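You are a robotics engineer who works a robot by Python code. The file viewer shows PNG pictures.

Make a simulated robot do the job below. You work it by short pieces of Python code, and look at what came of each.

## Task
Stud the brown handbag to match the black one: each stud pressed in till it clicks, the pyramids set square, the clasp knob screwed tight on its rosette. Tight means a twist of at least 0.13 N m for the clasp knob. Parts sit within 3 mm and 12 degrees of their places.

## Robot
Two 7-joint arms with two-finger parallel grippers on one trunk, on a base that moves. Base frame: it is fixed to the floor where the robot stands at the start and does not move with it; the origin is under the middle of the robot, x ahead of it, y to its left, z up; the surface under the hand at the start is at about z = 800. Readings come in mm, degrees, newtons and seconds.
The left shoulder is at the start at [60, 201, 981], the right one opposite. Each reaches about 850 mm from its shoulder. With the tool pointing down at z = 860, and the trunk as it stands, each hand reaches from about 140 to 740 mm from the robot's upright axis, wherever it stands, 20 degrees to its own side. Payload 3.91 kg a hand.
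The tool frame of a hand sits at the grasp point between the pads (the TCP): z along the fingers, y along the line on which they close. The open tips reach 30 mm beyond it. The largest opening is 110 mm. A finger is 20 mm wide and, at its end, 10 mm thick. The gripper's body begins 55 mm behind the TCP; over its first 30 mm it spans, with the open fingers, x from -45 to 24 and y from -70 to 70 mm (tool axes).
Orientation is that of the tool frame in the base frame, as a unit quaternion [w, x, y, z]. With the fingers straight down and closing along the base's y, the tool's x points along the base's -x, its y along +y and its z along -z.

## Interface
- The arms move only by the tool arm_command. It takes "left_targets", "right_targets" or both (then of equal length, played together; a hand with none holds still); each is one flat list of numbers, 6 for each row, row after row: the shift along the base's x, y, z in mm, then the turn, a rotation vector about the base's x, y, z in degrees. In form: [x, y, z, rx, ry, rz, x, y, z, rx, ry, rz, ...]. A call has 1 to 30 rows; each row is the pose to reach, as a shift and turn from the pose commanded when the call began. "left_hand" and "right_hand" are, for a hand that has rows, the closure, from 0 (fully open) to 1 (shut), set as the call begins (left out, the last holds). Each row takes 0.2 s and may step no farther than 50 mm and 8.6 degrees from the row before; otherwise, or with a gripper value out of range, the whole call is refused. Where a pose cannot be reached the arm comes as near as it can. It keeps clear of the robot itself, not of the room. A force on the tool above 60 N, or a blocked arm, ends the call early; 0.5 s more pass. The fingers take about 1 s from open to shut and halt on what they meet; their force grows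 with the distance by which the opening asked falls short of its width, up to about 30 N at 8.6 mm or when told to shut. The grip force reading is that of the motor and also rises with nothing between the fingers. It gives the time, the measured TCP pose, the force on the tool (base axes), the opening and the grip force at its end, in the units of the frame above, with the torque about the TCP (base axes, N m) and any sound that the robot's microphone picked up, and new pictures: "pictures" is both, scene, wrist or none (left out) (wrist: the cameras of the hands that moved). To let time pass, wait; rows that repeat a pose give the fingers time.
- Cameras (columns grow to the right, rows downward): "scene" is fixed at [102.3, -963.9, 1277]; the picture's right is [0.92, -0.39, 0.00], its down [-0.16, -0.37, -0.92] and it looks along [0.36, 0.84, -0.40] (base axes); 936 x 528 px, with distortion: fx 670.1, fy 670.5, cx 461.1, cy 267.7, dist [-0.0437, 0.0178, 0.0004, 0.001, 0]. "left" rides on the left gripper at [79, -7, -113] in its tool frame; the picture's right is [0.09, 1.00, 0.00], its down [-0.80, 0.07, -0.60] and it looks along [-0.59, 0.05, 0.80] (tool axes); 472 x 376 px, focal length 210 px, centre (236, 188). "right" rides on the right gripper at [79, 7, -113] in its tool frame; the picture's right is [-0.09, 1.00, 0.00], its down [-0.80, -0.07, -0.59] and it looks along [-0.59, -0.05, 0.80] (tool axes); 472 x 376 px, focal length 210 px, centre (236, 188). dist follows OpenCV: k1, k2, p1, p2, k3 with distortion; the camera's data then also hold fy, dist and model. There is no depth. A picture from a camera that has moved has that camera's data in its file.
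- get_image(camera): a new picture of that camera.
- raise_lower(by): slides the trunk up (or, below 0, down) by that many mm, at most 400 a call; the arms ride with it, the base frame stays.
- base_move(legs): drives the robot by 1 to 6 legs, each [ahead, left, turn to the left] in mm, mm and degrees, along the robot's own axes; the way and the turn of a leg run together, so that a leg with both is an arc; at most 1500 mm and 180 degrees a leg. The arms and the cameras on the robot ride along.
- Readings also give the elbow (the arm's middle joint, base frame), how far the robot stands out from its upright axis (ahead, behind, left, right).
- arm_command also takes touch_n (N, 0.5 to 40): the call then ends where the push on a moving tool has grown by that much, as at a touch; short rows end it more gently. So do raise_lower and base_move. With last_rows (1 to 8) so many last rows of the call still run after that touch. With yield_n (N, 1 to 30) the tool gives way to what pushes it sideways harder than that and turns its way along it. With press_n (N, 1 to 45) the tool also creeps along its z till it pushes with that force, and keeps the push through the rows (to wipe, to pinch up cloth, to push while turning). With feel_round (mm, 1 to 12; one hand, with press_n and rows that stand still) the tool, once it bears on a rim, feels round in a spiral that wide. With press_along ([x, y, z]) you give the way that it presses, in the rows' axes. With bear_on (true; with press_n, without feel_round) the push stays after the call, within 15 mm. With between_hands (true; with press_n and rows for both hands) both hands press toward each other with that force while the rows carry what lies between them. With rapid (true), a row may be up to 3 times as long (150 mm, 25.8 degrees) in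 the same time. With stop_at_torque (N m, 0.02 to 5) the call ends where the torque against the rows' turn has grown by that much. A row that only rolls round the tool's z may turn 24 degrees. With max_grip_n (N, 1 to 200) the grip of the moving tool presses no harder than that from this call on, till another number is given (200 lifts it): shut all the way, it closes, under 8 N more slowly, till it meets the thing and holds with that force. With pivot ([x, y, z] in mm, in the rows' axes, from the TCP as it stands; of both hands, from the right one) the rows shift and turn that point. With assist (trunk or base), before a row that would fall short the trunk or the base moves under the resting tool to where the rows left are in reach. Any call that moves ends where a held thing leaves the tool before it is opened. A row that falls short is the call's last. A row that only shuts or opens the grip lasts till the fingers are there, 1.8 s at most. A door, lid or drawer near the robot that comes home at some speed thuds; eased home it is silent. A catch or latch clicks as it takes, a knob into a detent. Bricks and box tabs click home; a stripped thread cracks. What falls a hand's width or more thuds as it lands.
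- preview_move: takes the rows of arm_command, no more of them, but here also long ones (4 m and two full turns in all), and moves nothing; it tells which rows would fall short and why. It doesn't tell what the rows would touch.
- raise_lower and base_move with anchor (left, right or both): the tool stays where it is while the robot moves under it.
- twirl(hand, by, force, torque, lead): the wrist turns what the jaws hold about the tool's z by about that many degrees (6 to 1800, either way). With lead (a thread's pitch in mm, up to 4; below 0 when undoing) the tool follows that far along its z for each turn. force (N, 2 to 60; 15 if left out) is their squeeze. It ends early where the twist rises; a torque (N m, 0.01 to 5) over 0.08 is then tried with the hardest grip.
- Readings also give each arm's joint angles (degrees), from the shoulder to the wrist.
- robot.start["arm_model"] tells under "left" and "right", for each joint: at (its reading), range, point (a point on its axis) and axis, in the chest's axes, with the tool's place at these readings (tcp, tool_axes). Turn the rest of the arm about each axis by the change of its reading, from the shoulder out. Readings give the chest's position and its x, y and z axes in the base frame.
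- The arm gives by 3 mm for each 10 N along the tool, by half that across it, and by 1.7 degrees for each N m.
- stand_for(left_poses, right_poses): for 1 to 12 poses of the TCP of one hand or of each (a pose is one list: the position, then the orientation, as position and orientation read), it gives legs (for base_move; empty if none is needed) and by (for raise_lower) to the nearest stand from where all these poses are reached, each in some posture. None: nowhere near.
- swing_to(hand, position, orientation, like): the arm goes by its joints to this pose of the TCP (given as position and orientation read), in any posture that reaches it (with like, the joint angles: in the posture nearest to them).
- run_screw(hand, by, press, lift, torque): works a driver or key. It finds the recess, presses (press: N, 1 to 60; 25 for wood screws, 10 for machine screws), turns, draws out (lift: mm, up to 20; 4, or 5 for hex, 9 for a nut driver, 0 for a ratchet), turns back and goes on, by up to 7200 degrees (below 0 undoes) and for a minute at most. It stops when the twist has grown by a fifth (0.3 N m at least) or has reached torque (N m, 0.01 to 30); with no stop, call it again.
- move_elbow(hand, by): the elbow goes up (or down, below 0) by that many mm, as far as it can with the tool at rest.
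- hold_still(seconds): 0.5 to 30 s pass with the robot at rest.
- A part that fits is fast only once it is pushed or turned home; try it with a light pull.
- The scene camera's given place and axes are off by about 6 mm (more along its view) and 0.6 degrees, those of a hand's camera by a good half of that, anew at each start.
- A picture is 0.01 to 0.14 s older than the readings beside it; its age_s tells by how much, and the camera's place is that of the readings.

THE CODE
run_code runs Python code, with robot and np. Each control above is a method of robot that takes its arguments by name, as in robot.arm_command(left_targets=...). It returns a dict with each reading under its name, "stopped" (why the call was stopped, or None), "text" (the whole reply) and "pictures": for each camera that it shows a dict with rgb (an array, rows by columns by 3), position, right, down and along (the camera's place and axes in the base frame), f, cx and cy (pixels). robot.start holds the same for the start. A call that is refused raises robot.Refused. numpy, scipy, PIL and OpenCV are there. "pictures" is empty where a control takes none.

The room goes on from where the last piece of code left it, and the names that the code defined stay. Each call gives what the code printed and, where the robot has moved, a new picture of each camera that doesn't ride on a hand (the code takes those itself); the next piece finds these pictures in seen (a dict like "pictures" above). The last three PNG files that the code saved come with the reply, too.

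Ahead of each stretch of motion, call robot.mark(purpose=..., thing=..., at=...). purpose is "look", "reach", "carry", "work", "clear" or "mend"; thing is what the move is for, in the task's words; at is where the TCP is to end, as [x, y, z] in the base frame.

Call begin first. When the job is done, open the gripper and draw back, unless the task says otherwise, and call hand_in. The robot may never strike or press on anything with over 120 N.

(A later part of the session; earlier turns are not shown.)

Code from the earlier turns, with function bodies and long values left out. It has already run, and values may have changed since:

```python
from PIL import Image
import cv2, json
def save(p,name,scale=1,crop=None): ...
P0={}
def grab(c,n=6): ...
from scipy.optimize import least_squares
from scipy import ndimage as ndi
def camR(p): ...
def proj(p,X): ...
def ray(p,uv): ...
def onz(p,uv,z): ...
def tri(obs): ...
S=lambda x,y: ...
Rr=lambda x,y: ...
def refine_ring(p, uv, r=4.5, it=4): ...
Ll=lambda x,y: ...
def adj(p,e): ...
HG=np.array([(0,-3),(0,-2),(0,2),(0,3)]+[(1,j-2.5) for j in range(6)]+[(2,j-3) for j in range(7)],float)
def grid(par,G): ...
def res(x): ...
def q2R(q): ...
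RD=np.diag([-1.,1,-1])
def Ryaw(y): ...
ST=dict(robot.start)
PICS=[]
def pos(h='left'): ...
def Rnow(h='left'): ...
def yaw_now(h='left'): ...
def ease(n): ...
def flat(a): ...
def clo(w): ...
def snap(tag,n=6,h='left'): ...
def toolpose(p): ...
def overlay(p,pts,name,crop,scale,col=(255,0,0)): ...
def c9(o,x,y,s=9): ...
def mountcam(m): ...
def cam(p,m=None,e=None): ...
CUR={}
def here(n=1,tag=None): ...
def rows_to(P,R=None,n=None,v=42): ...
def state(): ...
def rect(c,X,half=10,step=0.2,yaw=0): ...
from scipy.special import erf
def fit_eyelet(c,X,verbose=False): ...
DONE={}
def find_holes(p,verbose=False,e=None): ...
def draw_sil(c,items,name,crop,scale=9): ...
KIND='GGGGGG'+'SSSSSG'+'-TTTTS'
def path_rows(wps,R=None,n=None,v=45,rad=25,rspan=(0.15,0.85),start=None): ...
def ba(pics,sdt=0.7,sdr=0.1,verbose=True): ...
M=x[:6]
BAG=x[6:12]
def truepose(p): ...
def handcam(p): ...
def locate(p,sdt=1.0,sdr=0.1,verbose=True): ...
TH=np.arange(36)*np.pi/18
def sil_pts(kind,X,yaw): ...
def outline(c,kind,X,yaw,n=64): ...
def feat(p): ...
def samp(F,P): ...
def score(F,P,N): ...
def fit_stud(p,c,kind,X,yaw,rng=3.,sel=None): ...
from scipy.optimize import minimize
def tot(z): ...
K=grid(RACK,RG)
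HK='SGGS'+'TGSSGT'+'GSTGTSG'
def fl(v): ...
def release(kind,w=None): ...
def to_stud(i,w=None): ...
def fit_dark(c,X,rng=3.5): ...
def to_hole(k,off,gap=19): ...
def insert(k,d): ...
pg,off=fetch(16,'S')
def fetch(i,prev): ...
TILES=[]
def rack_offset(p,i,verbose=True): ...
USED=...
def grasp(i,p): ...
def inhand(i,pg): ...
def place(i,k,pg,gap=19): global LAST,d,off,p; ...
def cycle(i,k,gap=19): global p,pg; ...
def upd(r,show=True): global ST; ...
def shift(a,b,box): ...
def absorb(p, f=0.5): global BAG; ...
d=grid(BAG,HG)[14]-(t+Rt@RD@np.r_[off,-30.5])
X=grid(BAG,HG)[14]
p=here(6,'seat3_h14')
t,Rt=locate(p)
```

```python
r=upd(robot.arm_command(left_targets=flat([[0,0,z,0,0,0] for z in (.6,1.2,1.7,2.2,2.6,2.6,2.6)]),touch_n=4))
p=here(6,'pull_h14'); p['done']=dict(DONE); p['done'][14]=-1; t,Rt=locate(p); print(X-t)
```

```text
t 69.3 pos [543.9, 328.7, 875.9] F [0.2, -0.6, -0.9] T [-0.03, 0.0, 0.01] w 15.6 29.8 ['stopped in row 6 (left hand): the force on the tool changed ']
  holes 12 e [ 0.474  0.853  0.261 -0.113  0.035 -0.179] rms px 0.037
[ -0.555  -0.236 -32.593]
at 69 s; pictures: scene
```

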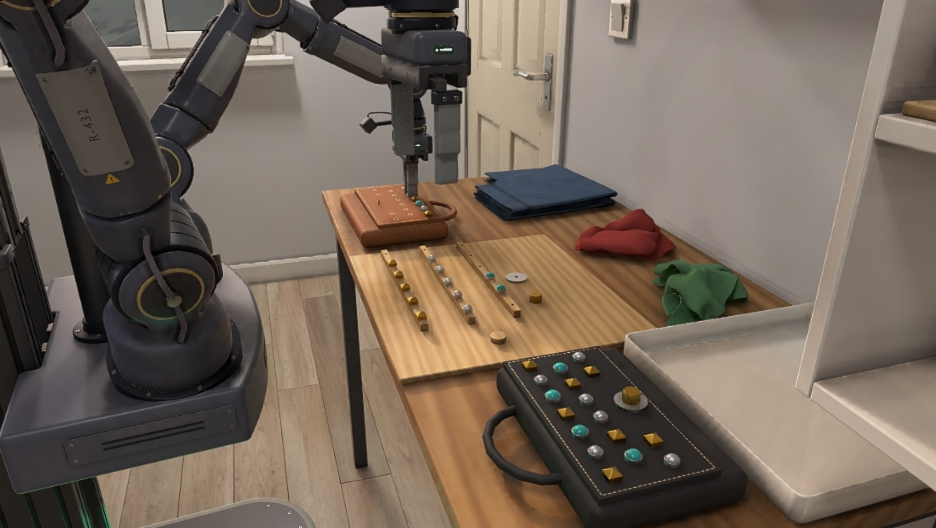

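```python
DONE[14]=15; LAST='T'; absorb(p,.3)
GH=31.3
def grasp(i,p):
    o=rack_offset(p,i,False); d=K[i]+o+[0,0,GH]-CUR['t']; print('  move',d)
    assert np.linalg.norm(d[:2])<4.5
    prof=((.5,.25),(1,.55),(1,.78),(1,.92),(1,1)) if abs(d[2])>5 else ((.6,.6),(1,1))
    rows=[[d[0]*s,d[1]*s,d[2]*u,0,0,0] for s,u in prof]
    upd(robot.arm_command(left_targets=flat(rows),touch_n=3),show=False)
    p=here(4,'low_s%d'%i); o=rack_offset(p,i,False); d=K[i]+o-CUR['t']; print('  stud - tcp',d)
    assert d[2]>-33 and np.linalg.norm(d[:2])<2,'off'
    dz=d[2]+GH; dz=dz if abs(dz)>.45 else 0.; dy=d[1] if abs(d[1])>.6 else 0.
    upd(robot.arm_command(left_targets=[0.,float(dy),float(dz),0,0,0],left_hand=1.0))
    if ST['left_finger_force']<20: upd(robot.arm_command(left_targets=[0.]*6,left_hand=1.0))
    p=here(6,'grip_s%d'%i); p['done']=dict(DONE); p['kind']=KIND[i]; p['i']=i
    return p
def inhand(i,pg):
    assert 11<ST['left_width']<17,'no stud'
    o=rack_offset(pg,i,False); dd=K[i]+o-CUR['t']; dd=(CUR['R']@RD).T@dd
    print('  stud in hand',dd)
    return np.array([dd[0]+.1,-0.1]),dd[2]
def place(i,k,pg,gap=19):
    global LAST,p,d,off
    off,zz=inhand(i,pg); w0=ST['left_width']
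    a=draw_sil(handcam(pg),[(HK[k],(off[0],off[1],zz),0)],None,(220,138,270,188),7)
    USED.add(i)
    p,d=to_hole(k,off,gap+1); d[2]+=-30.5-zz
    b=draw_sil(handcam(p),[(HK[k],(off[0],off[1],zz),0)],None,(220,138,270,188),7)
    TILES.append(np.vstack([a,b,b*0])); Image.fromarray(np.hstack(TILES[-4:])).save('l.png')
    assert abs(ST['left_width']-w0)<1,'grip changed'
    assert len(p['holes'])>=1 and np.linalg.norm(d[:2])<3.8
    p,ok=insert(k,d)
    c_=draw_sil(handcam(p),[(HK[k],(off[0],off[1],zz),0)],None,(220,138,270,188),7)
    TILES[-1]=np.vstack([a,b,c_]); Image.fromarray(np.hstack(TILES[-4:])).save('l.png')
    assert ok,'no snap'
    if len(p['holes'])>=2: absorb(p,.4)
    DONE[k]=i; LAST=HK[k]
TILES=[]
cycle(10,15); cycle(4,16)
```

```text
== stud 10 -> hole 15 S
t 72.8 pos [478.8, 38.7, 865.2] F [0.3, 0.5, 0.2] T [0.01, 0.04, 0.0] w 25.5 0.0 []
  stud 10 S seen-grid [-1.95 -0.65] score 0.47 hand->stud [ -1.945  -1.081 -42.128]
  move [ -1.68   -0.892 -11.451]
  stud - tcp [ -0.217   0.686 -31.939]
t 75.0 pos [479.1, 37.4, 850.7] F [-0.7, 0.5, 0.0] T [-0.01, 0.01, -0.04] w 13.4 30.4 []
  stud in hand [ -0.121  -0.367 -31.376]
t 78.0 pos [543.7, 361.6, 893.9] F [0.0, -0.2, -0.3] T [-0.01, -0.02, -0.03] w 13.3 30.1 []
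  holes 11 e [-0.742 -0.808 -0.216 -0.041  0.081 -0.023] rms px 0.036
  hole - stud [  0.795   1.04  -19.572] yaw err -0.22
t 81.1 pos [544.3, 361.7, 875.6] F [-0.9, -0.5, -0.6] T [0.02, 0.0, 0.0] w 13.3 30.1 ['heard: snap', 'stopped in row 13 (left hand): the force on the tool changed']
  holes 10 e [-0.44  -0.717  0.464 -0.034  0.086 -0.017] rms px 0.034
  hole - tcp [  0.022  -0.182 -31.43 ]
== stud 4 -> hole 16 G
t 85.1 pos [408.7, 43.2, 864.6] F [-0.1, -0.3, 1.3] T [-0.01, -0.02, -0.01] w 23.2 0.1 []
  stud 4 G seen-grid [-1.5  0.8] score 0.58 hand->stud [ -0.519   0.811 -43.93 ]
  move [ -0.784   1.019 -12.569]
  stud - tcp [ -0.162   1.055 -30.495]
t 87.2 pos [407.7, 44.8, 852.2] F [0.5, 0.5, -0.6] T [-0.02, 0.0, -0.01] w 12.8 30.3 []
  stud in hand [  0.441   0.001 -31.876]
t 90.7 pos [545.4, 394.1, 894.9] F [-0.7, 0.4, -1.1] T [-0.01, -0.01, 0.0] w 12.8 29.6 []
  holes 7 e [-1.34  -0.273 -0.571 -0.032  0.013  0.1  ] rms px 0.017
  hole - stud [  0.924   1.593 -20.63 ] yaw err -0.09
t 93.5 pos [546.9, 395.1, 875.8] F [0.5, -2.4, -0.5] T [0.01, 0.0, 0.0] w 12.8 29.7 ['heard: snap', 'stopped in row 12 (left hand): the force on the tool changed']
  holes 7 e [-0.134 -1.176  1.887 -0.019  0.026 -0.021] rms px 0.026
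  hole - tcp [  0.324  -0.285 -32.044]
at 94 s; pictures: scene, l.png
```

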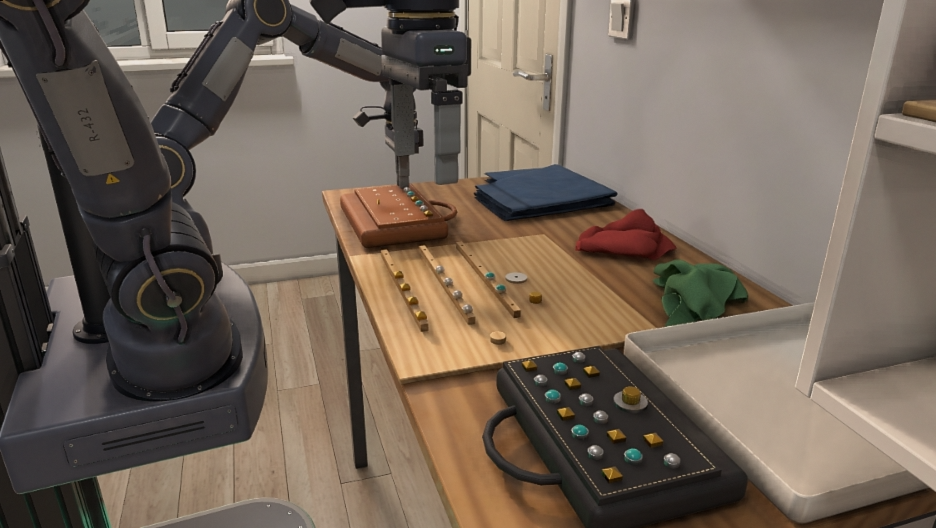

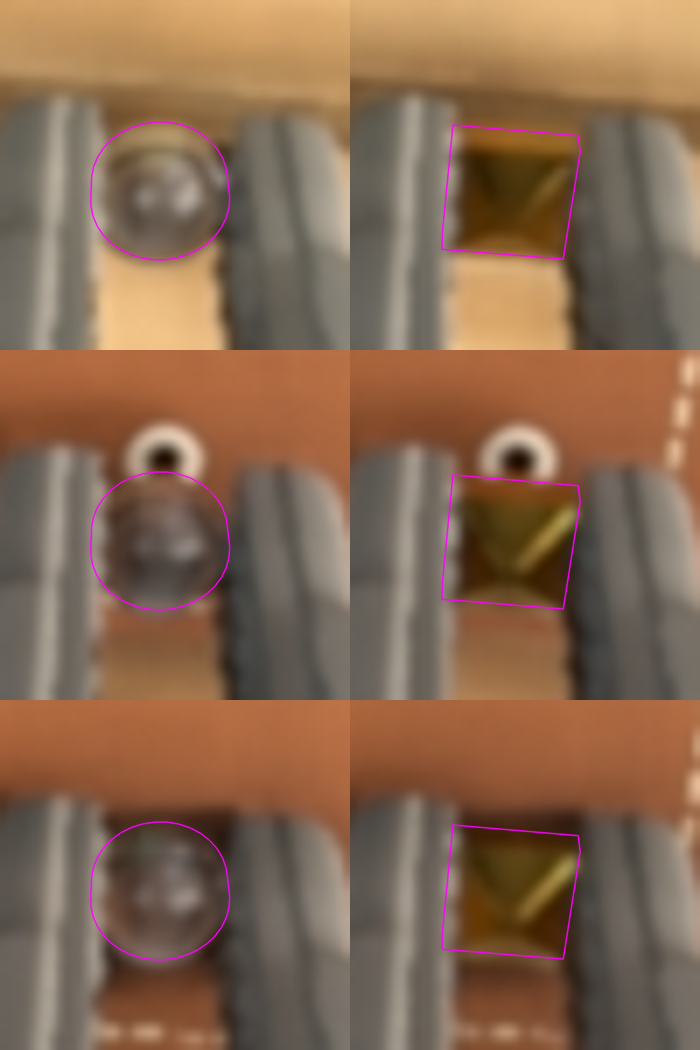

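```python
TILES=[]
cycle(14,4); cycle(3,5); cycle(9,6)
```

```text
== stud 14 -> hole 4 T
t 98.7 pos [539.4, -69.3, 867.1] F [0.3, -0.8, 0.1] T [0.03, 0.03, 0.02] w 24.8 0.0 []
  stud 14 T seen-grid [-1.65 -1.15] score 0.68 hand->stud [ -2.112   0.088 -46.617]
  move [ -2.099   0.563 -15.079]
  stud - tcp [ -0.002   0.453 -31.792]
t 100.9 pos [536.6, -69.3, 851.0] F [0.1, 0.1, 1.6] T [-0.02, -0.03, -0.01] w 15.5 30.2 []
  stud in hand [ -0.465   0.437 -31.002]
t 103.6 pos [502.2, 216.4, 893.1] F [0.0, 0.1, -0.1] T [0.0, 0.01, 0.02] w 15.5 30.5 []
  holes 9 e [ 1.111 -0.703 -2.25  -0.051  0.011  0.018] rms px 0.035
  hole - stud [ -0.449   0.374 -19.603] yaw err -0.22
t 106.9 pos [501.3, 217.4, 874.6] F [0.2, 0.0, -0.4] T [-0.06, 0.02, -0.08] w 15.5 29.5 ['heard: snap', 'stopped in row 13 (left hand): the force on the tool changed']
  holes 8 e [ 0.526 -1.33  -0.644 -0.067 -0.009  0.04 ] rms px 0.024
  hole - tcp [ -0.239  -0.161 -30.483]
== stud 3 -> hole 5 G
t 110.1 pos [402.8, -3.5, 863.8] F [-0.2, -0.2, -0.2] T [-0.06, 0.01, -0.01] w 24.7 0.1 []
  stud 3 G seen-grid [-1.05  0.15] score 0.57 hand->stud [ -0.261  -1.315 -42.487]
  move [ -0.282  -1.155 -11.593]
  stud - tcp [ -0.135   0.378 -31.959]
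t 112.1 pos [402.0, -5.2, 851.2] F [1.1, 2.0, -0.6] T [0.06, 0.01, 0.01] w 12.7 29.9 []
  stud in hand [ -0.244   0.569 -31.528]
t 115.0 pos [503.5, 249.2, 894.3] F [-0.1, 0.6, 1.2] T [0.01, 0.03, 0.0] w 12.7 30.0 []
  holes 8 e [ 0.386 -1.3    0.395 -0.043  0.006 -0.1  ] rms px 0.030
  hole - stud [  1.145   0.168 -20.006] yaw err -0.12
t 118.1 pos [503.7, 248.6, 875.3] F [-0.5, -0.3, -1.0] T [-0.07, -0.03, 0.02] w 12.7 29.9 ['heard: snap', 'stopped in row 13 (left hand): the force on the tool changed']
  holes 8 e [ 1.41  -0.95   0.211 -0.041 -0.002 -0.086] rms px 0.028
  hole - tcp [ -0.13   -0.256 -30.854]
== stud 9 -> hole 6 S
t 121.6 pos [473.2, -12.4, 864.8] F [-1.4, -0.8, 0.0] T [0.02, 0.02, 0.02] w 22.8 0.1 []
  stud 9 S seen-grid [-1.1 -0.4] score 0.46 hand->stud [ -0.077   0.097 -44.541]
  move [ -0.463   0.397 -13.073]
  stud - tcp [ -0.618   0.15  -31.527]
t 123.7 pos [473.4, -13.0, 851.6] F [-0.4, -0.4, 0.2] T [0.02, 0.0, 0.02] w 13.6 29.7 []
  stud in hand [ -0.596   0.17  -31.511]
t 126.4 pos [505.9, 285.1, 893.9] F [0.0, -0.6, 0.3] T [0.0, 0.0, -0.01] w 13.6 29.5 []
  holes 8 e [-1.235  0.486  0.067 -0.068  0.015  0.028] rms px 0.037
  hole - stud [  0.6    -2.093 -19.882] yaw err -0.07
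t 129.2 pos [506.7, 281.8, 874.2] F [-0.4, 0.8, -1.4] T [-0.04, 0.05, 0.02] w 13.6 29.9 ['heard: snap', 'stopped in row 11 (left hand): the force on the tool changed']
  holes 7 e [-0.83   1.692 -0.352 -0.042  0.02   0.018] rms px 0.024
  hole - tcp [ -0.522  -0.055 -31.3  ]
at 129 s; pictures: scene, l.png
```

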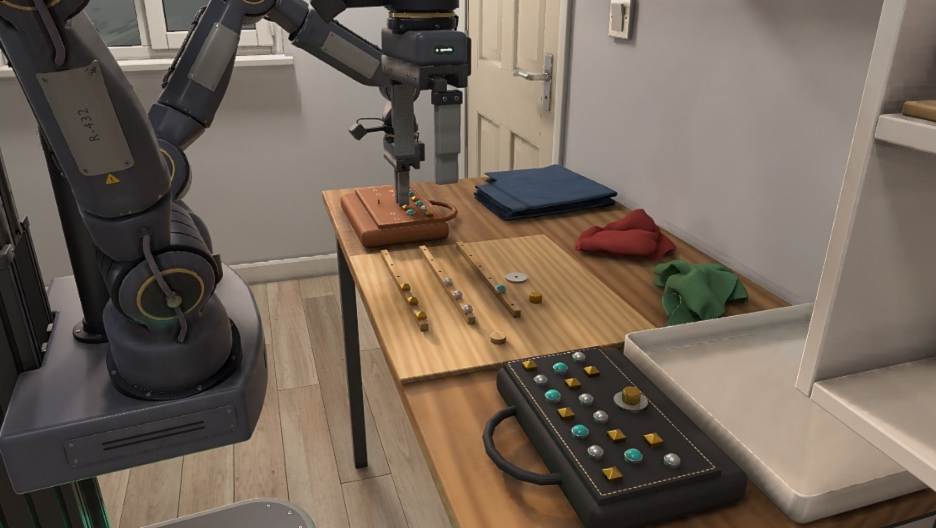

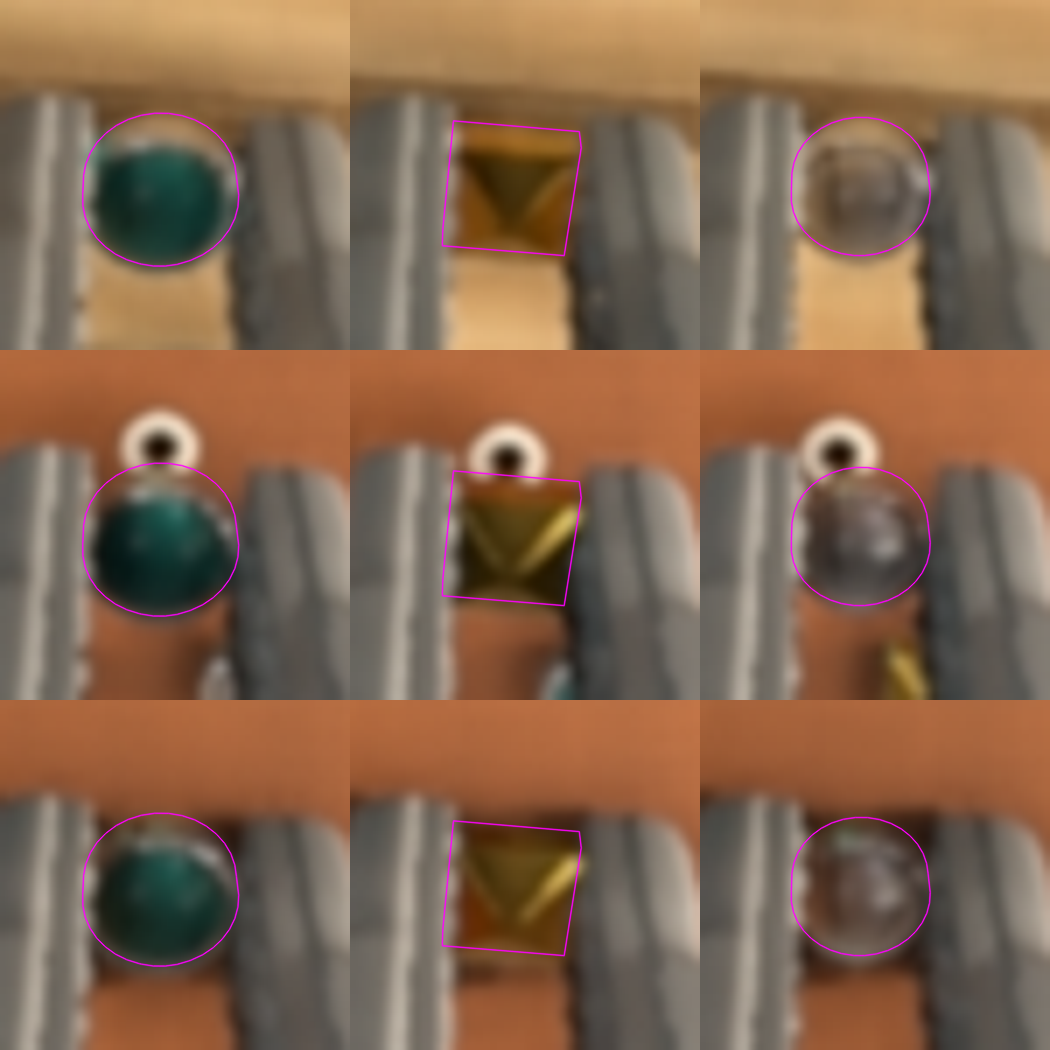

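```python
TILES=[]
cycle(8,7); cycle(2,8); cycle(13,9)
```

```text
== stud 8 -> hole 7 S
t 133.2 pos [466.9, -63.2, 864.9] F [-0.3, -0.5, -0.5] T [0.0, -0.03, 0.0] w 22.6 0.0 []
  stud 8 S seen-grid [-2.15 -0.2 ] score 0.43 hand->stud [  1.005   0.673 -43.643]
  move [  0.851   0.928 -12.547]
  stud - tcp [ -0.678   0.192 -31.641]
t 135.2 pos [469.0, -62.1, 852.6] F [0.1, -1.0, -0.2] T [0.02, 0.02, 0.0] w 13.2 29.9 []
  stud in hand [ -0.874  -0.294 -31.484]
t 138.5 pos [509.1, 314.3, 894.0] F [-0.7, 0.1, -0.2] T [-0.03, 0.02, 0.0] w 13.1 30.1 []
  holes 7 e [-1.733 -0.031 -0.236 -0.077  0.011  0.086] rms px 0.044
  hole - stud [  0.828  -0.172 -20.19 ] yaw err -0.09
t 141.7 pos [510.8, 315.0, 875.4] F [-0.1, -1.6, -0.4] T [0.02, 0.05, -0.03] w 13.1 29.5 ['heard: snap', 'stopped in row 13 (left hand): the force on the tool changed']
  holes 6 e [-0.541  0.131 -0.402 -0.103 -0.002 -0.031] rms px 0.024
  hole - tcp [ -0.75   -0.091 -31.837]
== stud 2 -> hole 8 G
t 145.9 pos [398.2, -57.0, 865.0] F [-0.3, 0.1, 0.3] T [-0.02, -0.01, -0.02] w 23.2 0.1 []
  stud 2 G seen-grid [0.6  0.15] score 0.55 hand->stud [  0.119   1.515 -44.325]
  move [ -0.696   1.536 -12.61 ]
  stud - tcp [ -0.633   0.264 -31.286]
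t 148.0 pos [398.4, -53.1, 852.4] F [0.1, 0.5, 0.1] T [0.0, -0.01, -0.01] w 13.0 30.3 []
  stud in hand [ -0.137  -0.553 -31.688]
t 151.7 pos [510.1, 348.2, 895.2] F [0.5, -0.1, 0.0] T [0.0, 0.02, 0.03] w 13.0 29.6 []
  holes 5 e [-1.629  0.272  0.769 -0.038  0.022 -0.01 ] rms px 0.010
  hole - stud [  1.961  -0.57  -20.676] yaw err 0.11
t 154.8 pos [513.1, 346.8, 875.8] F [-1.1, 1.3, 0.0] T [0.07, 0.03, -0.01] w 13.0 30.0 ['heard: snap', 'stopped in row 13 (left hand): the force on the tool changed']
  holes 5 e [-2.084 -0.736 -0.713 -0.109  0.026  0.064] rms px 0.024
  hole - tcp [ -0.429  -0.01  -31.388]
== stud 13 -> hole 9 T
t 159.5 pos [535.4, -118.4, 864.9] F [-0.2, -0.4, 0.2] T [0.02, -0.03, -0.01] w 24.8 0.1 []
  stud 13 T seen-grid [-1.8  0.4] score 0.65 hand->stud [ -3.299   0.372 -44.914]
  move [ -3.299   0.66  -13.629]
  stud - tcp [ -0.483  -0.014 -31.358]
t 161.6 pos [532.6, -118.2, 851.6] F [0.3, 0.4, -0.1] T [0.0, 0.03, -0.03] w 15.7 30.1 []
  stud in hand [ -0.311   0.409 -31.326]
t 165.9 pos [513.1, 383.0, 895.5] F [-0.2, -0.3, -0.1] T [0.0, -0.03, 0.03] w 15.7 29.9 []
  holes 3 e [-1.801  2.076  0.064 -0.015  0.019  0.074] rms px 0.018
  hole - stud [  2.075  -2.79  -21.059] yaw err 0.17
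t 169.2 pos [516.3, 380.1, 874.2] F [0.1, 0.3, -0.4] T [-0.09, 0.04, 0.01] w 15.7 30.0 ['heard: snap', 'stopped in row 14 (left hand): the force on the tool changed']
  holes 3 e [-1.082  1.574 -0.976 -0.051  0.005  0.147] rms px 0.017
  hole - tcp [ -0.284  -0.211 -31.18 ]
at 169 s; pictures: scene, l.png
```

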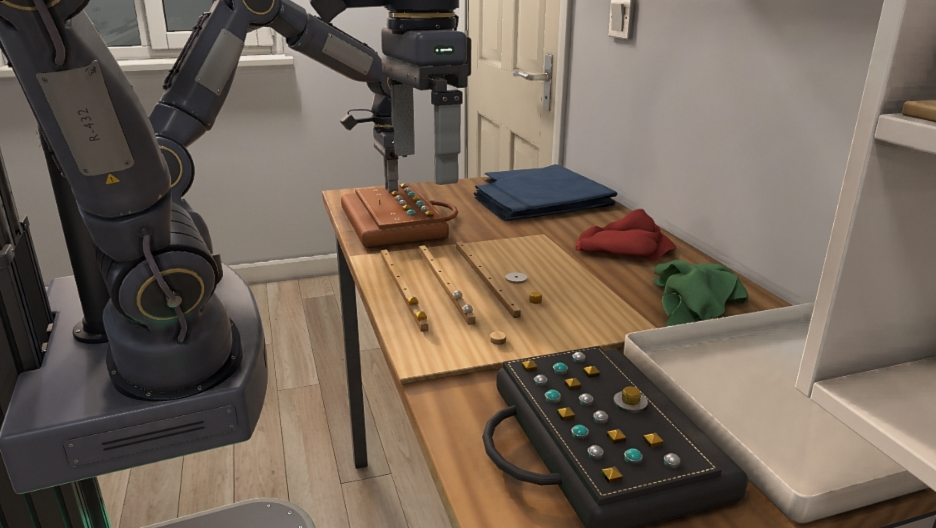

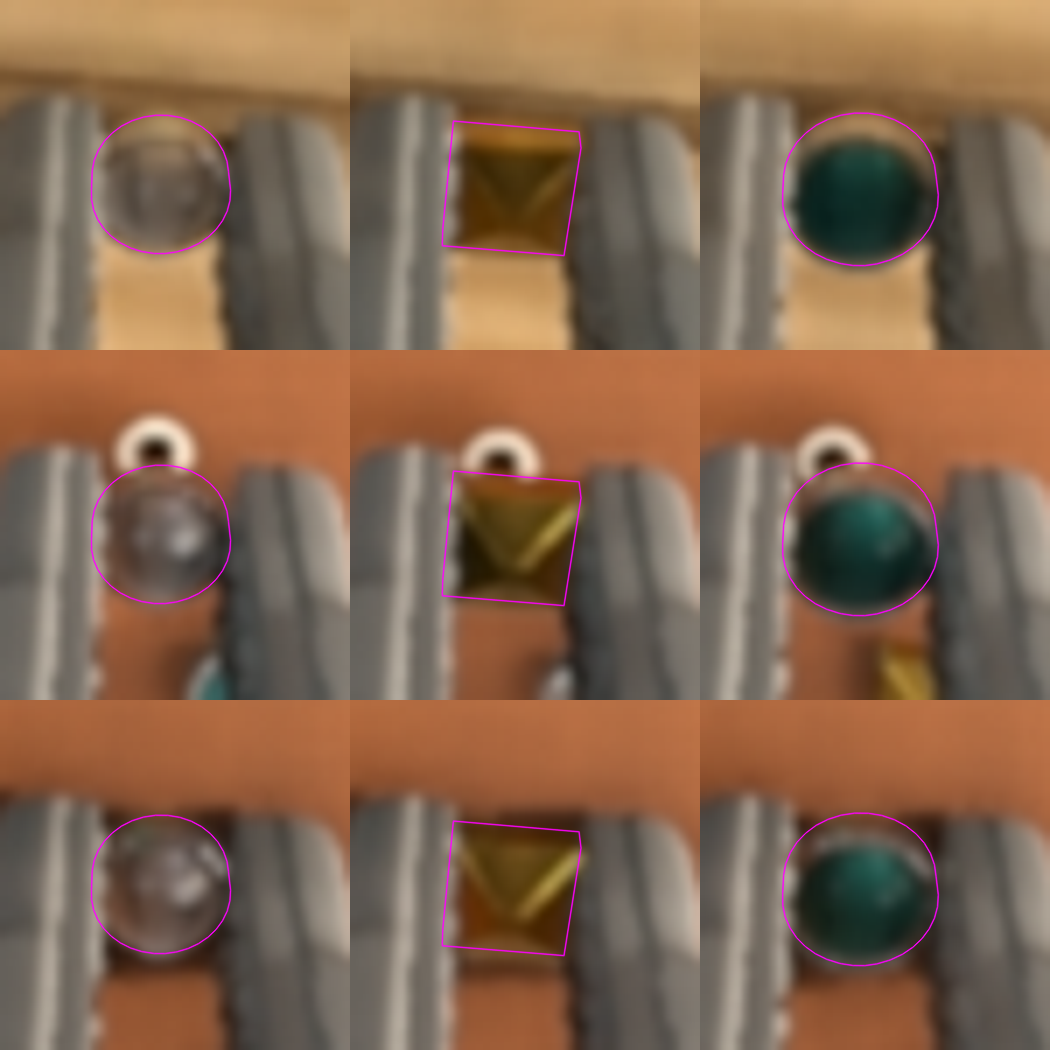

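```python
TILES=[]
cycle(7,0,gap=26); cycle(6,3,gap=26)
```

```text
== stud 7 -> hole 0 S
t 174.1 pos [464.6, -112.4, 865.1] F [0.3, 0.3, -0.3] T [0.02, 0.02, 0.02] w 24.7 0.1 []
  stud 7 S seen-grid [-2.7 -0.7] score 0.43 hand->stud [ -2.406   0.347 -44.154]
  move [ -2.339   0.334 -13.659]
  stud - tcp [ -0.044   0.294 -31.039]
t 176.2 pos [461.5, -112.1, 851.0] F [-0.2, 0.0, -0.6] T [0.02, 0.0, -0.03] w 13.6 30.2 []
  stud in hand [  0.918   0.318 -31.204]
t 179.3 pos [468.1, 202.5, 899.2] F [0.0, 0.5, 0.0] T [0.01, 0.04, 0.0] w 13.6 29.5 []
  holes 4 e [-0.248  0.075  0.296 -0.044  0.006  0.161] rms px 0.021
  hole - stud [ -0.101  -0.871 -26.229] yaw err 0.31
t 182.9 pos [468.2, 201.4, 873.8] F [0.8, -0.8, -1.3] T [-0.03, -0.05, -0.01] w 13.6 30.2 ['heard: snap', 'stopped in row 15 (left hand): the force on the tool changed']
  holes 2 e [ 0.078 -0.416 -0.299 -0.07   0.004  0.099] rms px 0.019
  hole - tcp [  1.221  -0.355 -30.988]
== stud 6 -> hole 3 S
t 186.9 pos [461.6, -160.7, 862.2] F [-0.6, -0.1, -0.2] T [0.02, 0.0, 0.01] w 22.5 0.0 []
  stud 6 S seen-grid [-1.45 -0.2 ] score 0.46 hand->stud [ -3.55   -0.363 -42.581]
  move [ -3.853  -0.226 -11.974]
  stud - tcp [ -0.254   0.221 -32.109]
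t 188.8 pos [455.9, -162.5, 850.9] F [-0.5, 0.8, -0.7] T [0.0, 0.01, 0.0] w 13.7 30.2 []
  stud in hand [ -0.421   0.274 -30.886]
t 193.5 pos [483.4, 400.2, 901.0] F [-0.5, 0.7, 0.2] T [0.02, 0.0, -0.03] w 13.7 30.4 []
  holes 2 e [-1.021 -0.196  0.394 -0.09   0.016  0.119] rms px 0.027
  hole - stud [  1.87   -1.248 -26.736] yaw err -0.09
t 196.7 pos [485.7, 399.5, 873.4] F [-1.7, 0.5, -1.6] T [-0.03, 0.05, -0.01] w 13.7 29.9 ['heard: snap', 'stopped in row 14 (left hand): the force on the tool changed']
  holes 2 e [-1.785  1.633 -0.187 -0.127  0.019  0.173] rms px 0.037
  hole - tcp [ -0.472  -0.257 -30.343]
at 197 s; pictures: scene, l.png
```

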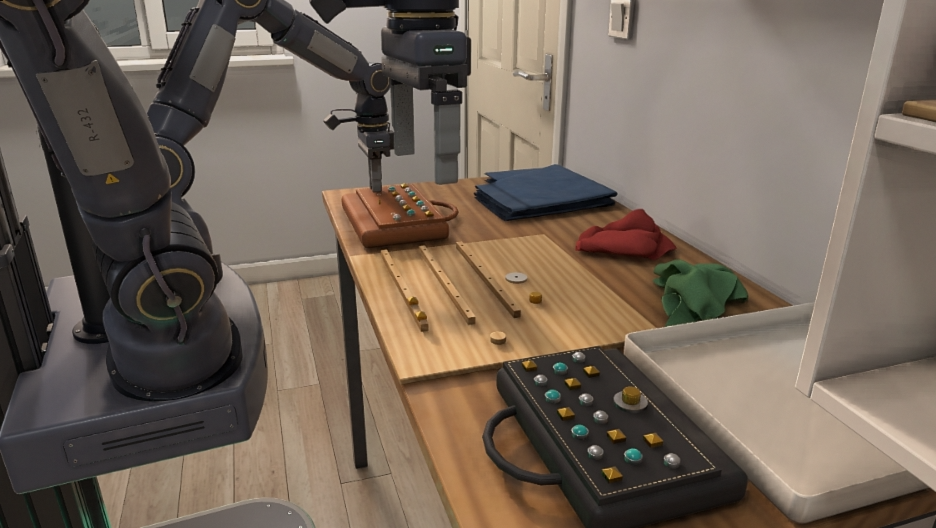

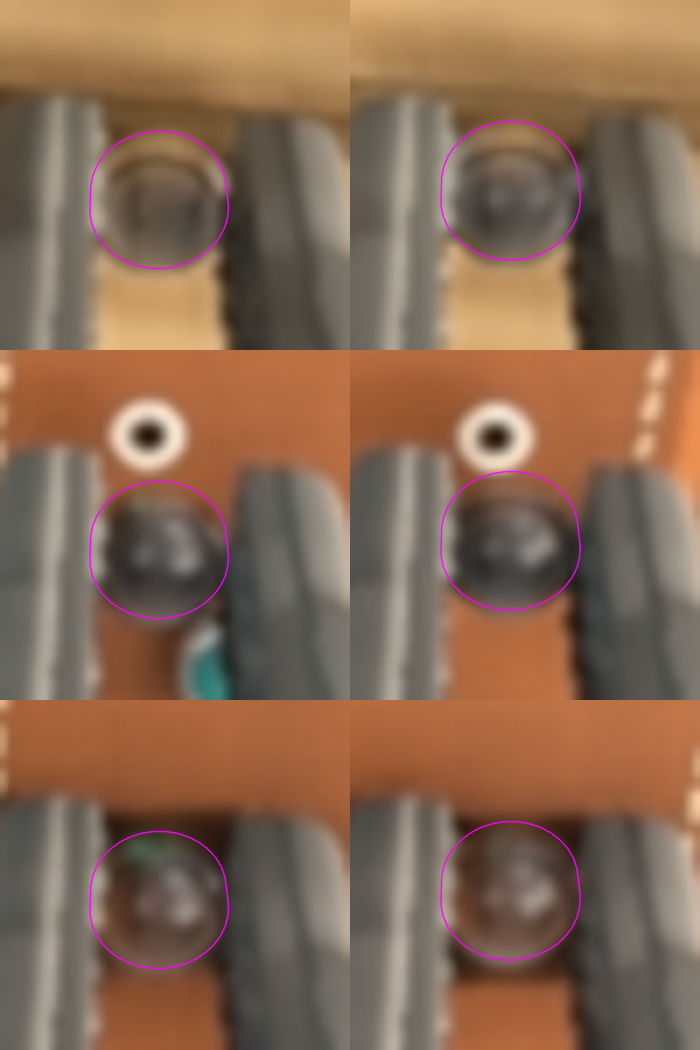

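```python
def fit_eyelet(c,X,verbose=False,occ=None):
    uv0=proj(c,X)[0]
    if not(8<uv0[0]<464 and 8<uv0[1]<368): return None
    X=np.array(X,float)
    im,A,B=rect(c,X,10.2,0.3); b=im[:,:,2]
    d=np.hypot(A,B); T=((d>2)&(d<4.6)).astype(np.float32); T=cv2.GaussianBlur(T,(0,0),2)[16:-16,16:-16]
    cc=cv2.matchTemplate(b,T,cv2.TM_CCOEFF_NORMED); i,j=np.unravel_index(cc.argmax(),cc.shape)
    X[0]+=(i-16)*.3; X[1]+=(j-16)*.3
    if cc.max()<0.55: return None
    cr=proj(c,X+7.0*np.c_[np.cos(np.arange(12)*.5236),np.sin(np.arange(12)*.5236),np.zeros(12)])
    x0,y0=np.floor(cr.min(0)).astype(int)-3; x1,y1=np.ceil(cr.max(0)).astype(int)+4
    if x0<0 or y0<0 or x1>472 or y1>376: return None
    ss=3; yy,xx=np.mgrid[0:(y1-y0)*ss,0:(x1-x0)*ss]; uu=x0+(xx+.5)/ss-.5; vv=y0+(yy+.5)/ss-.5
    W=onz(c,np.c_[uu.ravel(),vv.ravel()],X[2])[:,:2].reshape(uu.shape+(2,))
    sub=c['rgb'][y0:y1,x0:x1,2].astype(float); mask=np.linalg.norm(W[1::ss,1::ss]-X[:2],axis=2)<7.3
    u,v=uu[1::ss,1::ss],vv[1::ss,1::ss]
    mask&=~((u>210)&(u<275)&(v>153.5)) & ~((u>210)&(u<236.5)&(v>149.5)) & ~((u>251)&(u<275)&(v>151.5))
    if mask.sum()<50: return None
    def mod(q):
        d=np.linalg.norm(W-q[:2],axis=2)
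        o=.5*(1+erf((q[2]-d)/.25)); i=.5*(1+erf((q[3]-d)/.25))
        o=ndi.gaussian_filter(o,abs(q[4])*ss)[1::ss,1::ss]; i=ndi.gaussian_filter(i,abs(q[4])*ss)[1::ss,1::ss]
        Am=np.c_[np.ones(mask.sum()),o[mask],i[mask]]
        k=np.linalg.lstsq(Am,sub[mask],rcond=None)[0]
        return np.r_[Am@k-sub[mask],(q[2]-4.65)*40,(q[3]-2.1)*40],k
    s=least_squares(lambda q:mod(q)[0],np.r_[X[:2],4.6,2.1,.85],max_nfev=20)
    k=mod(s.x)[1]; rms=np.sqrt(np.mean(s.fun**2))/max(k[1],1)
    if verbose: print(s.x,k,rms)
    if rms>0.075 or k[1]<40: return None
    return proj(c,np.r_[s.x[:2],X[2]])[0]
for q in PICS:
    if q['tag'] in('hover_h3','hover_h0','hover_h9'):
        q2=dict(q); locate(q2); print(q['tag'],list(q2['holes']),list(q['holes']))
TILES=[]
```

```text
holes 4 e [-0.57   0.868  0.144  0.012  0.024 -0.146] rms px 0.028
hover_h9 [1, 2, 3, 9] [1, 2, 3]
  holes 4 e [ 0.155 -0.389  0.16  -0.012 -0.001  0.021] rms px 0.015
hover_h0 [0, 1, 2, 3] [0, 1, 2, 3]
  holes 3 e [-0.39  -0.859  0.502 -0.06   0.008  0.046] rms px 0.013
hover_h3 [1, 2, 3] [1, 2]
at 197 s; pictures: none, as the robot has not moved
```

```python
cycle(1,1,gap=25); cycle(0,2,gap=26)
```

```text
== stud 1 -> hole 1 G
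t 201.8 pos [392.0, -104.3, 863.2] F [0.4, 0.8, -0.4] T [0.0, -0.04, 0.0] w 22.6 0.0 []
  stud 1 G seen-grid [-1.35  1.4 ] score 0.56 hand->stud [  0.22    0.851 -43.124]
  move [ -0.438   1.023 -11.685]
  stud - tcp [ -0.065   0.471 -32.266]
t 203.9 pos [392.0, -104.9, 853.6] F [-0.4, 1.0, 1.6] T [0.03, 0.05, 0.03] w 13.0 29.9 []
  stud in hand [ -0.109   0.44  -31.506]
t 207.1 pos [471.8, 234.2, 900.1] F [0.6, -0.5, -0.1] T [0.01, -0.02, 0.03] w 13.0 29.9 []
  holes 2 e [ 1.445 -0.542  1.782 -0.012 -0.014  0.07 ] rms px 0.017
  hole - stud [ -0.23    0.051 -26.172] yaw err -0.13
t 210.7 pos [472.0, 234.9, 876.2] F [-0.5, 0.1, -1.9] T [-0.01, 0.01, 0.0] w 13.0 30.3 ['heard: snap', 'stopped in row 15 (left hand): the force on the tool changed']
  holes 1 e [-0.861 -0.108 -0.669 -0.016  0.006  0.02 ] rms px 0.004
  hole - tcp [  1.193   0.685 -32.184]
== stud 0 -> hole 2 G
t 215.3 pos [388.2, -153.5, 865.6] F [-0.3, -0.6, -0.1] T [-0.01, 0.01, 0.0] w 22.9 0.0 []
  stud 0 G seen-grid [-1.75  1.1 ] score 0.56 hand->stud [ -0.253   1.454 -45.518]
  move [ -1.114   1.472 -13.679]
  stud - tcp [ -1.206  -0.458 -31.118]
t 217.3 pos [388.3, -154.8, 852.2] F [0.1, -0.6, -0.3] T [0.0, -0.02, 0.01] w 12.9 30.1 []
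  stud in hand [ -0.987   0.449 -31.694]
t 221.8 pos [484.8, 366.1, 902.4] F [0.2, -0.9, -0.7] T [-0.03, 0.03, 0.03] w 12.9 30.4 []
  holes 1 e [-0.612 -0.509 -0.313 -0.005  0.006 -0.   ] rms px 0.003
  hole - stud [  0.015  -1.119 -27.109] yaw err -0.29
t 225.2 pos [483.9, 364.2, 876.3] F [-0.3, -1.3, -0.6] T [-0.08, 0.01, 0.02] w 12.9 30.1 ['heard: snap', 'stopped in row 15 (left hand): the force on the tool changed']
  hole - tcp [ -1.288  -0.274 -31.193]
at 225 s; pictures: scene, l.png
```

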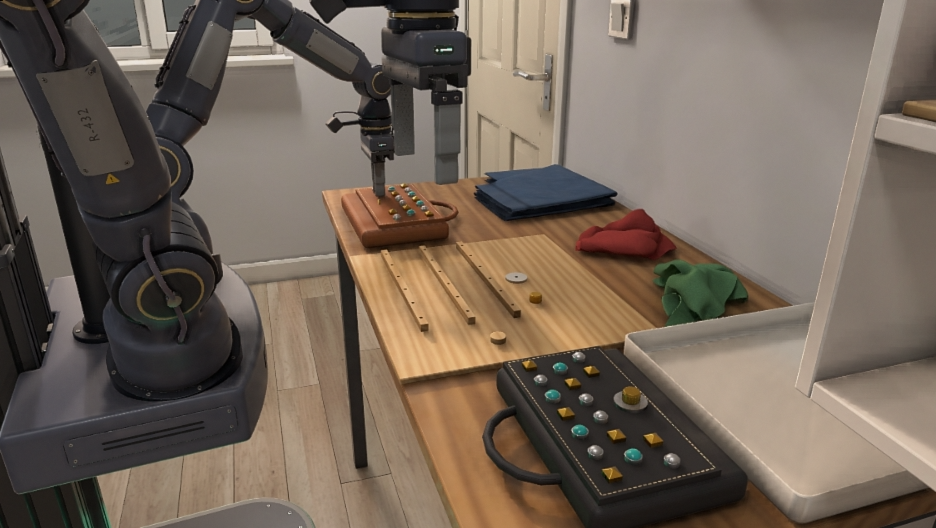

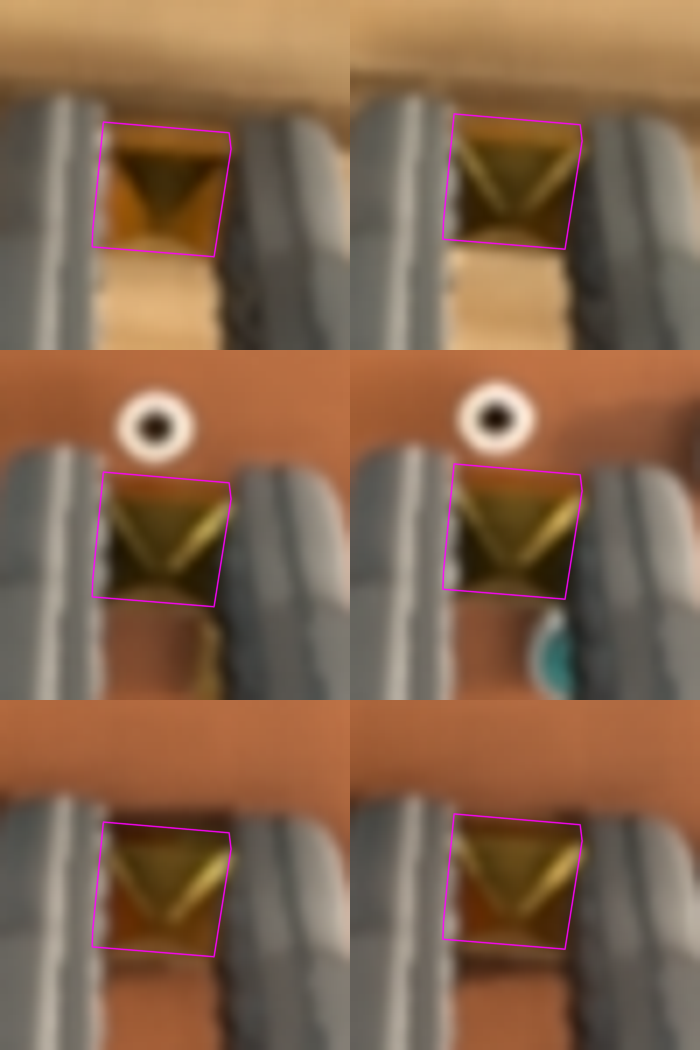

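```python
PT={q['tag']:q for q in PICS}
def rackcam(tag):
    q=PT[tag]; i=int(tag.split('_s')[1]); global USED
    U_=USED; USED=set(q['done'].values()); o=rack_offset(q,i,False); USED=U_
    return cam(q,M,np.r_[-o,0,0,0])
def zoom(c,X,half=28,s=8):
    u,v=proj(c,X)[0]; x0,y0=int(u-half),int(v-half)
    return np.array(Image.fromarray(c['rgb']).crop((x0,y0,x0+2*half,y0+2*half)).resize((2*half*s,2*half*s),Image.BICUBIC)),(x0,y0)
ROS=np.array([588,-65,811.]); KN=np.array([578,-149,812.])
ims=[]
for X in (ROS,KN):
    row=[]
    for tag in ('hover_s16','hover_s14','hover_s13'):
        im,o=zoom(rackcam(tag),X); row.append(im); print(tag,o)
    ims.append(np.hstack(row))
Image.fromarray(np.vstack(ims)).save('l.png')
q=grab('scene',6); save(q,'s.png',16,(495,262,555,312))
save(P0['scene'],'r.png',16,(605,378,660,418))
```

```text
hover_s16 (112, 159)
hover_s14 (217, 164)
hover_s13 (267, 169)
hover_s16 (19, 151)
hover_s14 (130, 157)
hover_s13 (182, 161)
at 225 s; pictures: l.png, s.png, r.png
```

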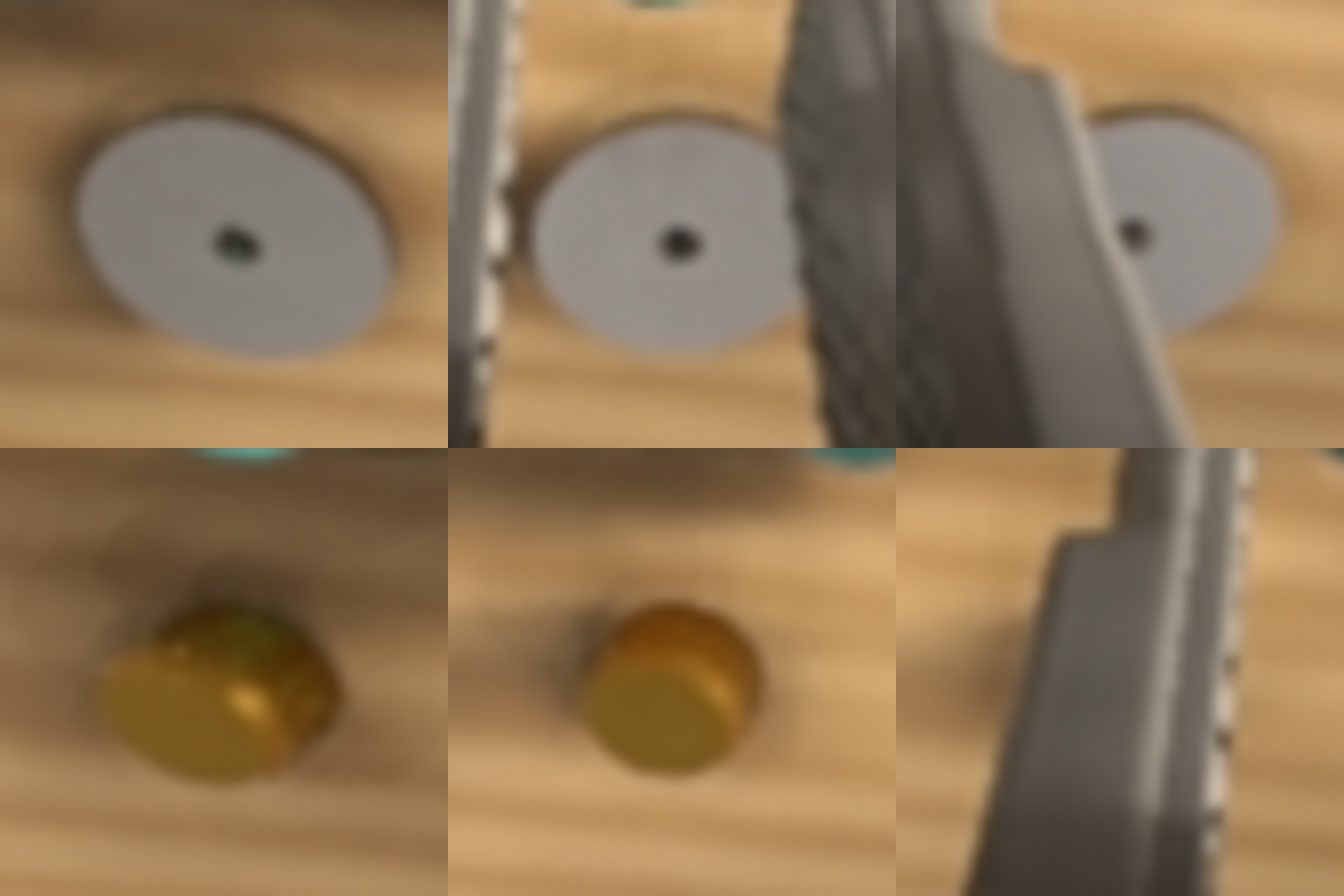

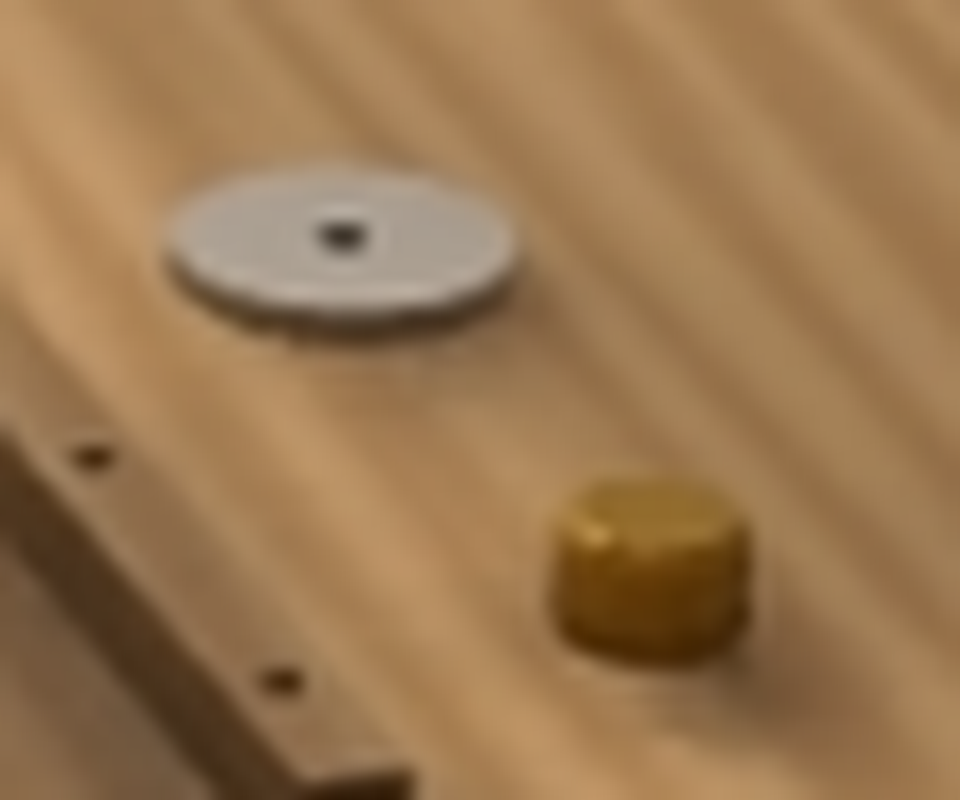

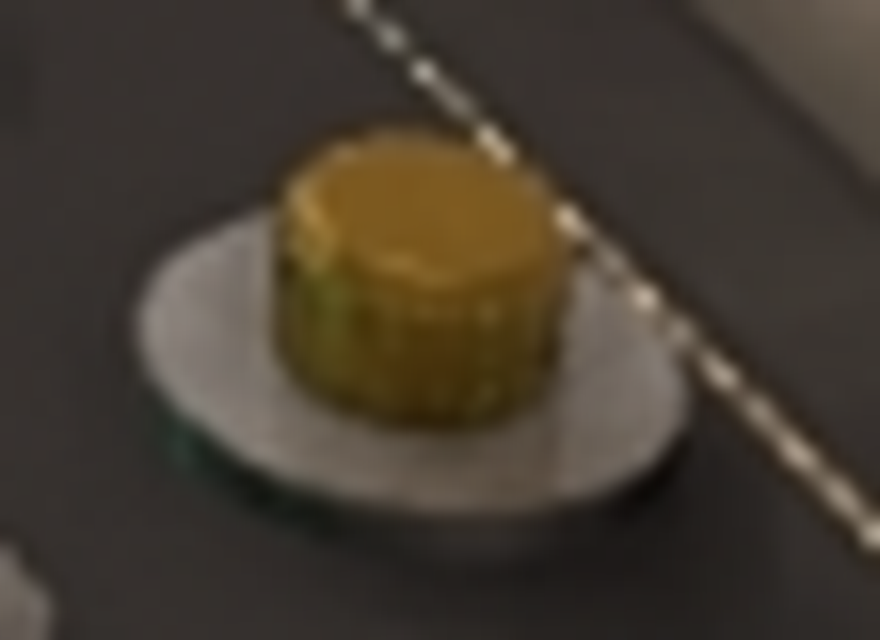

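```python
tags=['hover_s17','hover_s16','hover_s15','hover_s14','grip_s17','grip_s16','grip_s15','grip_s14','low_s14']
CAMS={}
for tg in tags:
    if 'done' not in PT[tg]: continue
    CAMS[tg]=rackcam(tg)
ob=[]
for tg,c in CAMS.items():
    Y=fit_dark(c,ROS,rng=4)
    g=c['rgb'].astype(float).mean(2); u,v=proj(c,ROS)[0]
    for it in range(3):
        yy,xx=np.mgrid[int(v)-7:int(v)+9,int(u)-7:int(u)+9]; sub=g[yy,xx]; d_=np.hypot(xx-u,yy-v); bg=np.median(sub[(d_>5)&(d_<7)]); w=np.clip(bg*.9-sub,0,None)*(d_<5.5)
        u,v=(w*xx).sum()/w.sum(),(w*yy).sum()/w.sum()
    if v<205 and sub[(d_>5)&(d_<7)].std()<8: ob.append((c,np.array([u,v]))); print(tg,u,v)
ROS,rr=tri(ob); print('rosette top',ROS,rr)
_sil=sil_pts
def sil_pts(kind,X,yaw):
    if kind in CYL:
        r,h,ch=CYL[kind]
        return X+np.concatenate([np.c_[rr*np.cos(TH),rr*np.sin(TH),np.full(36,z)] for rr,z in [(r,0),(r,h-ch),(r-ch,h)]])
    return _sil(kind,X,yaw)
CYL={'R':[18,4,0],'K':[9.5,12,.8],'P':[2.2,12,.3]}
def fit_cyl(kind,X,cams,free=(0,1,2,3,4)):
    z0=np.r_[X,CYL[kind][:2]]; free=list(free)
    def f(y):
        z=z0.copy(); z[free]=y; CYL[kind][:2]=z[3:5]; s=0
        for c in cams:
            P,N=outline(c,kind,z[:3],0,96); s+=score(feat(c),P,N)
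        return -s/len(cams)
    s=minimize(f,z0[free],method='Nelder-Mead',options=dict(initial_simplex=np.r_[[z0[free]],z0[free]+np.eye(len(free))*.8],maxfev=500,xatol=.02,fatol=1e-5)); f(s.x)
    z=z0.copy(); z[free]=s.x; return z,s.fun
cs_=[CAMS[t] for t in ('hover_s17','hover_s16','hover_s15','grip_s16')]
zr,s=fit_cyl('R',ROS-[0,0,4],cs_); print(zr,s)
ck=[CAMS[t] for t in ('hover_s14','hover_s16','hover_s15','grip_s14')]+[cam(PICS[2],M,PICS[2]['e'])]
zk,s=fit_cyl('K',[578,-149,806.],ck); print(zk,s)
def tile(c,kind,X,half=30,s=6):
    u,v=proj(c,X)[0]; x0,y0=int(u-half),int(v-half); return draw_sil(c,[(kind,X,0)],None,(x0,y0,x0+2*half,y0+2*half),s)
Image.fromarray(np.vstack([np.hstack([tile(c,'R',zr[:3]) for c in cs_]),np.hstack([tile(c,'K',zk[:3]) for c in ck[:4]])])).save('l.png')
# post
pc=[cam(PT[t],M,PT[t]['e']) for t in ('hover_h10','hover_h11','hover_h12','hover_h13','seat_h11','seat_h12')]
zp,s=fit_cyl('P',[463.2,302,842.7],pc,free=(0,1,3,4)); print(zp,s)
Image.fromarray(np.hstack([tile(c,'P',zp[:3]+[0,0,0],22,6) for c in pc])).save('r.png')
```

```text
hover_s17 89.2617079889807 184.7752853207399
hover_s16 141.1714907508161 189.1100834240116
hover_s14 245.54608667529112 194.0410737386805
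grip_s17 80.65560572267856 193.289125822771
grip_s16 136.9593384815144 199.1034647714071
grip_s15 192.75649551500155 202.45507268790595
rosette top [589.374 -65.21  811.054] [array([-0.2,  0.2]), array([-0. , -0.1]), array([-0.1,  0. ]), array([0., 0.]), array([ 0.1, -0.1]), array([ 0.1, -0.1])]
[589.75  -65.645 810.022  18.388   0.555] -0.5132102356878196
[ 579.323 -150.148  807.247    8.847   11.033] -0.637795594555923
[463.421 301.555 842.7     1.691  11.724] -0.5354329263133358
at 225 s; pictures: l.png, r.png
```

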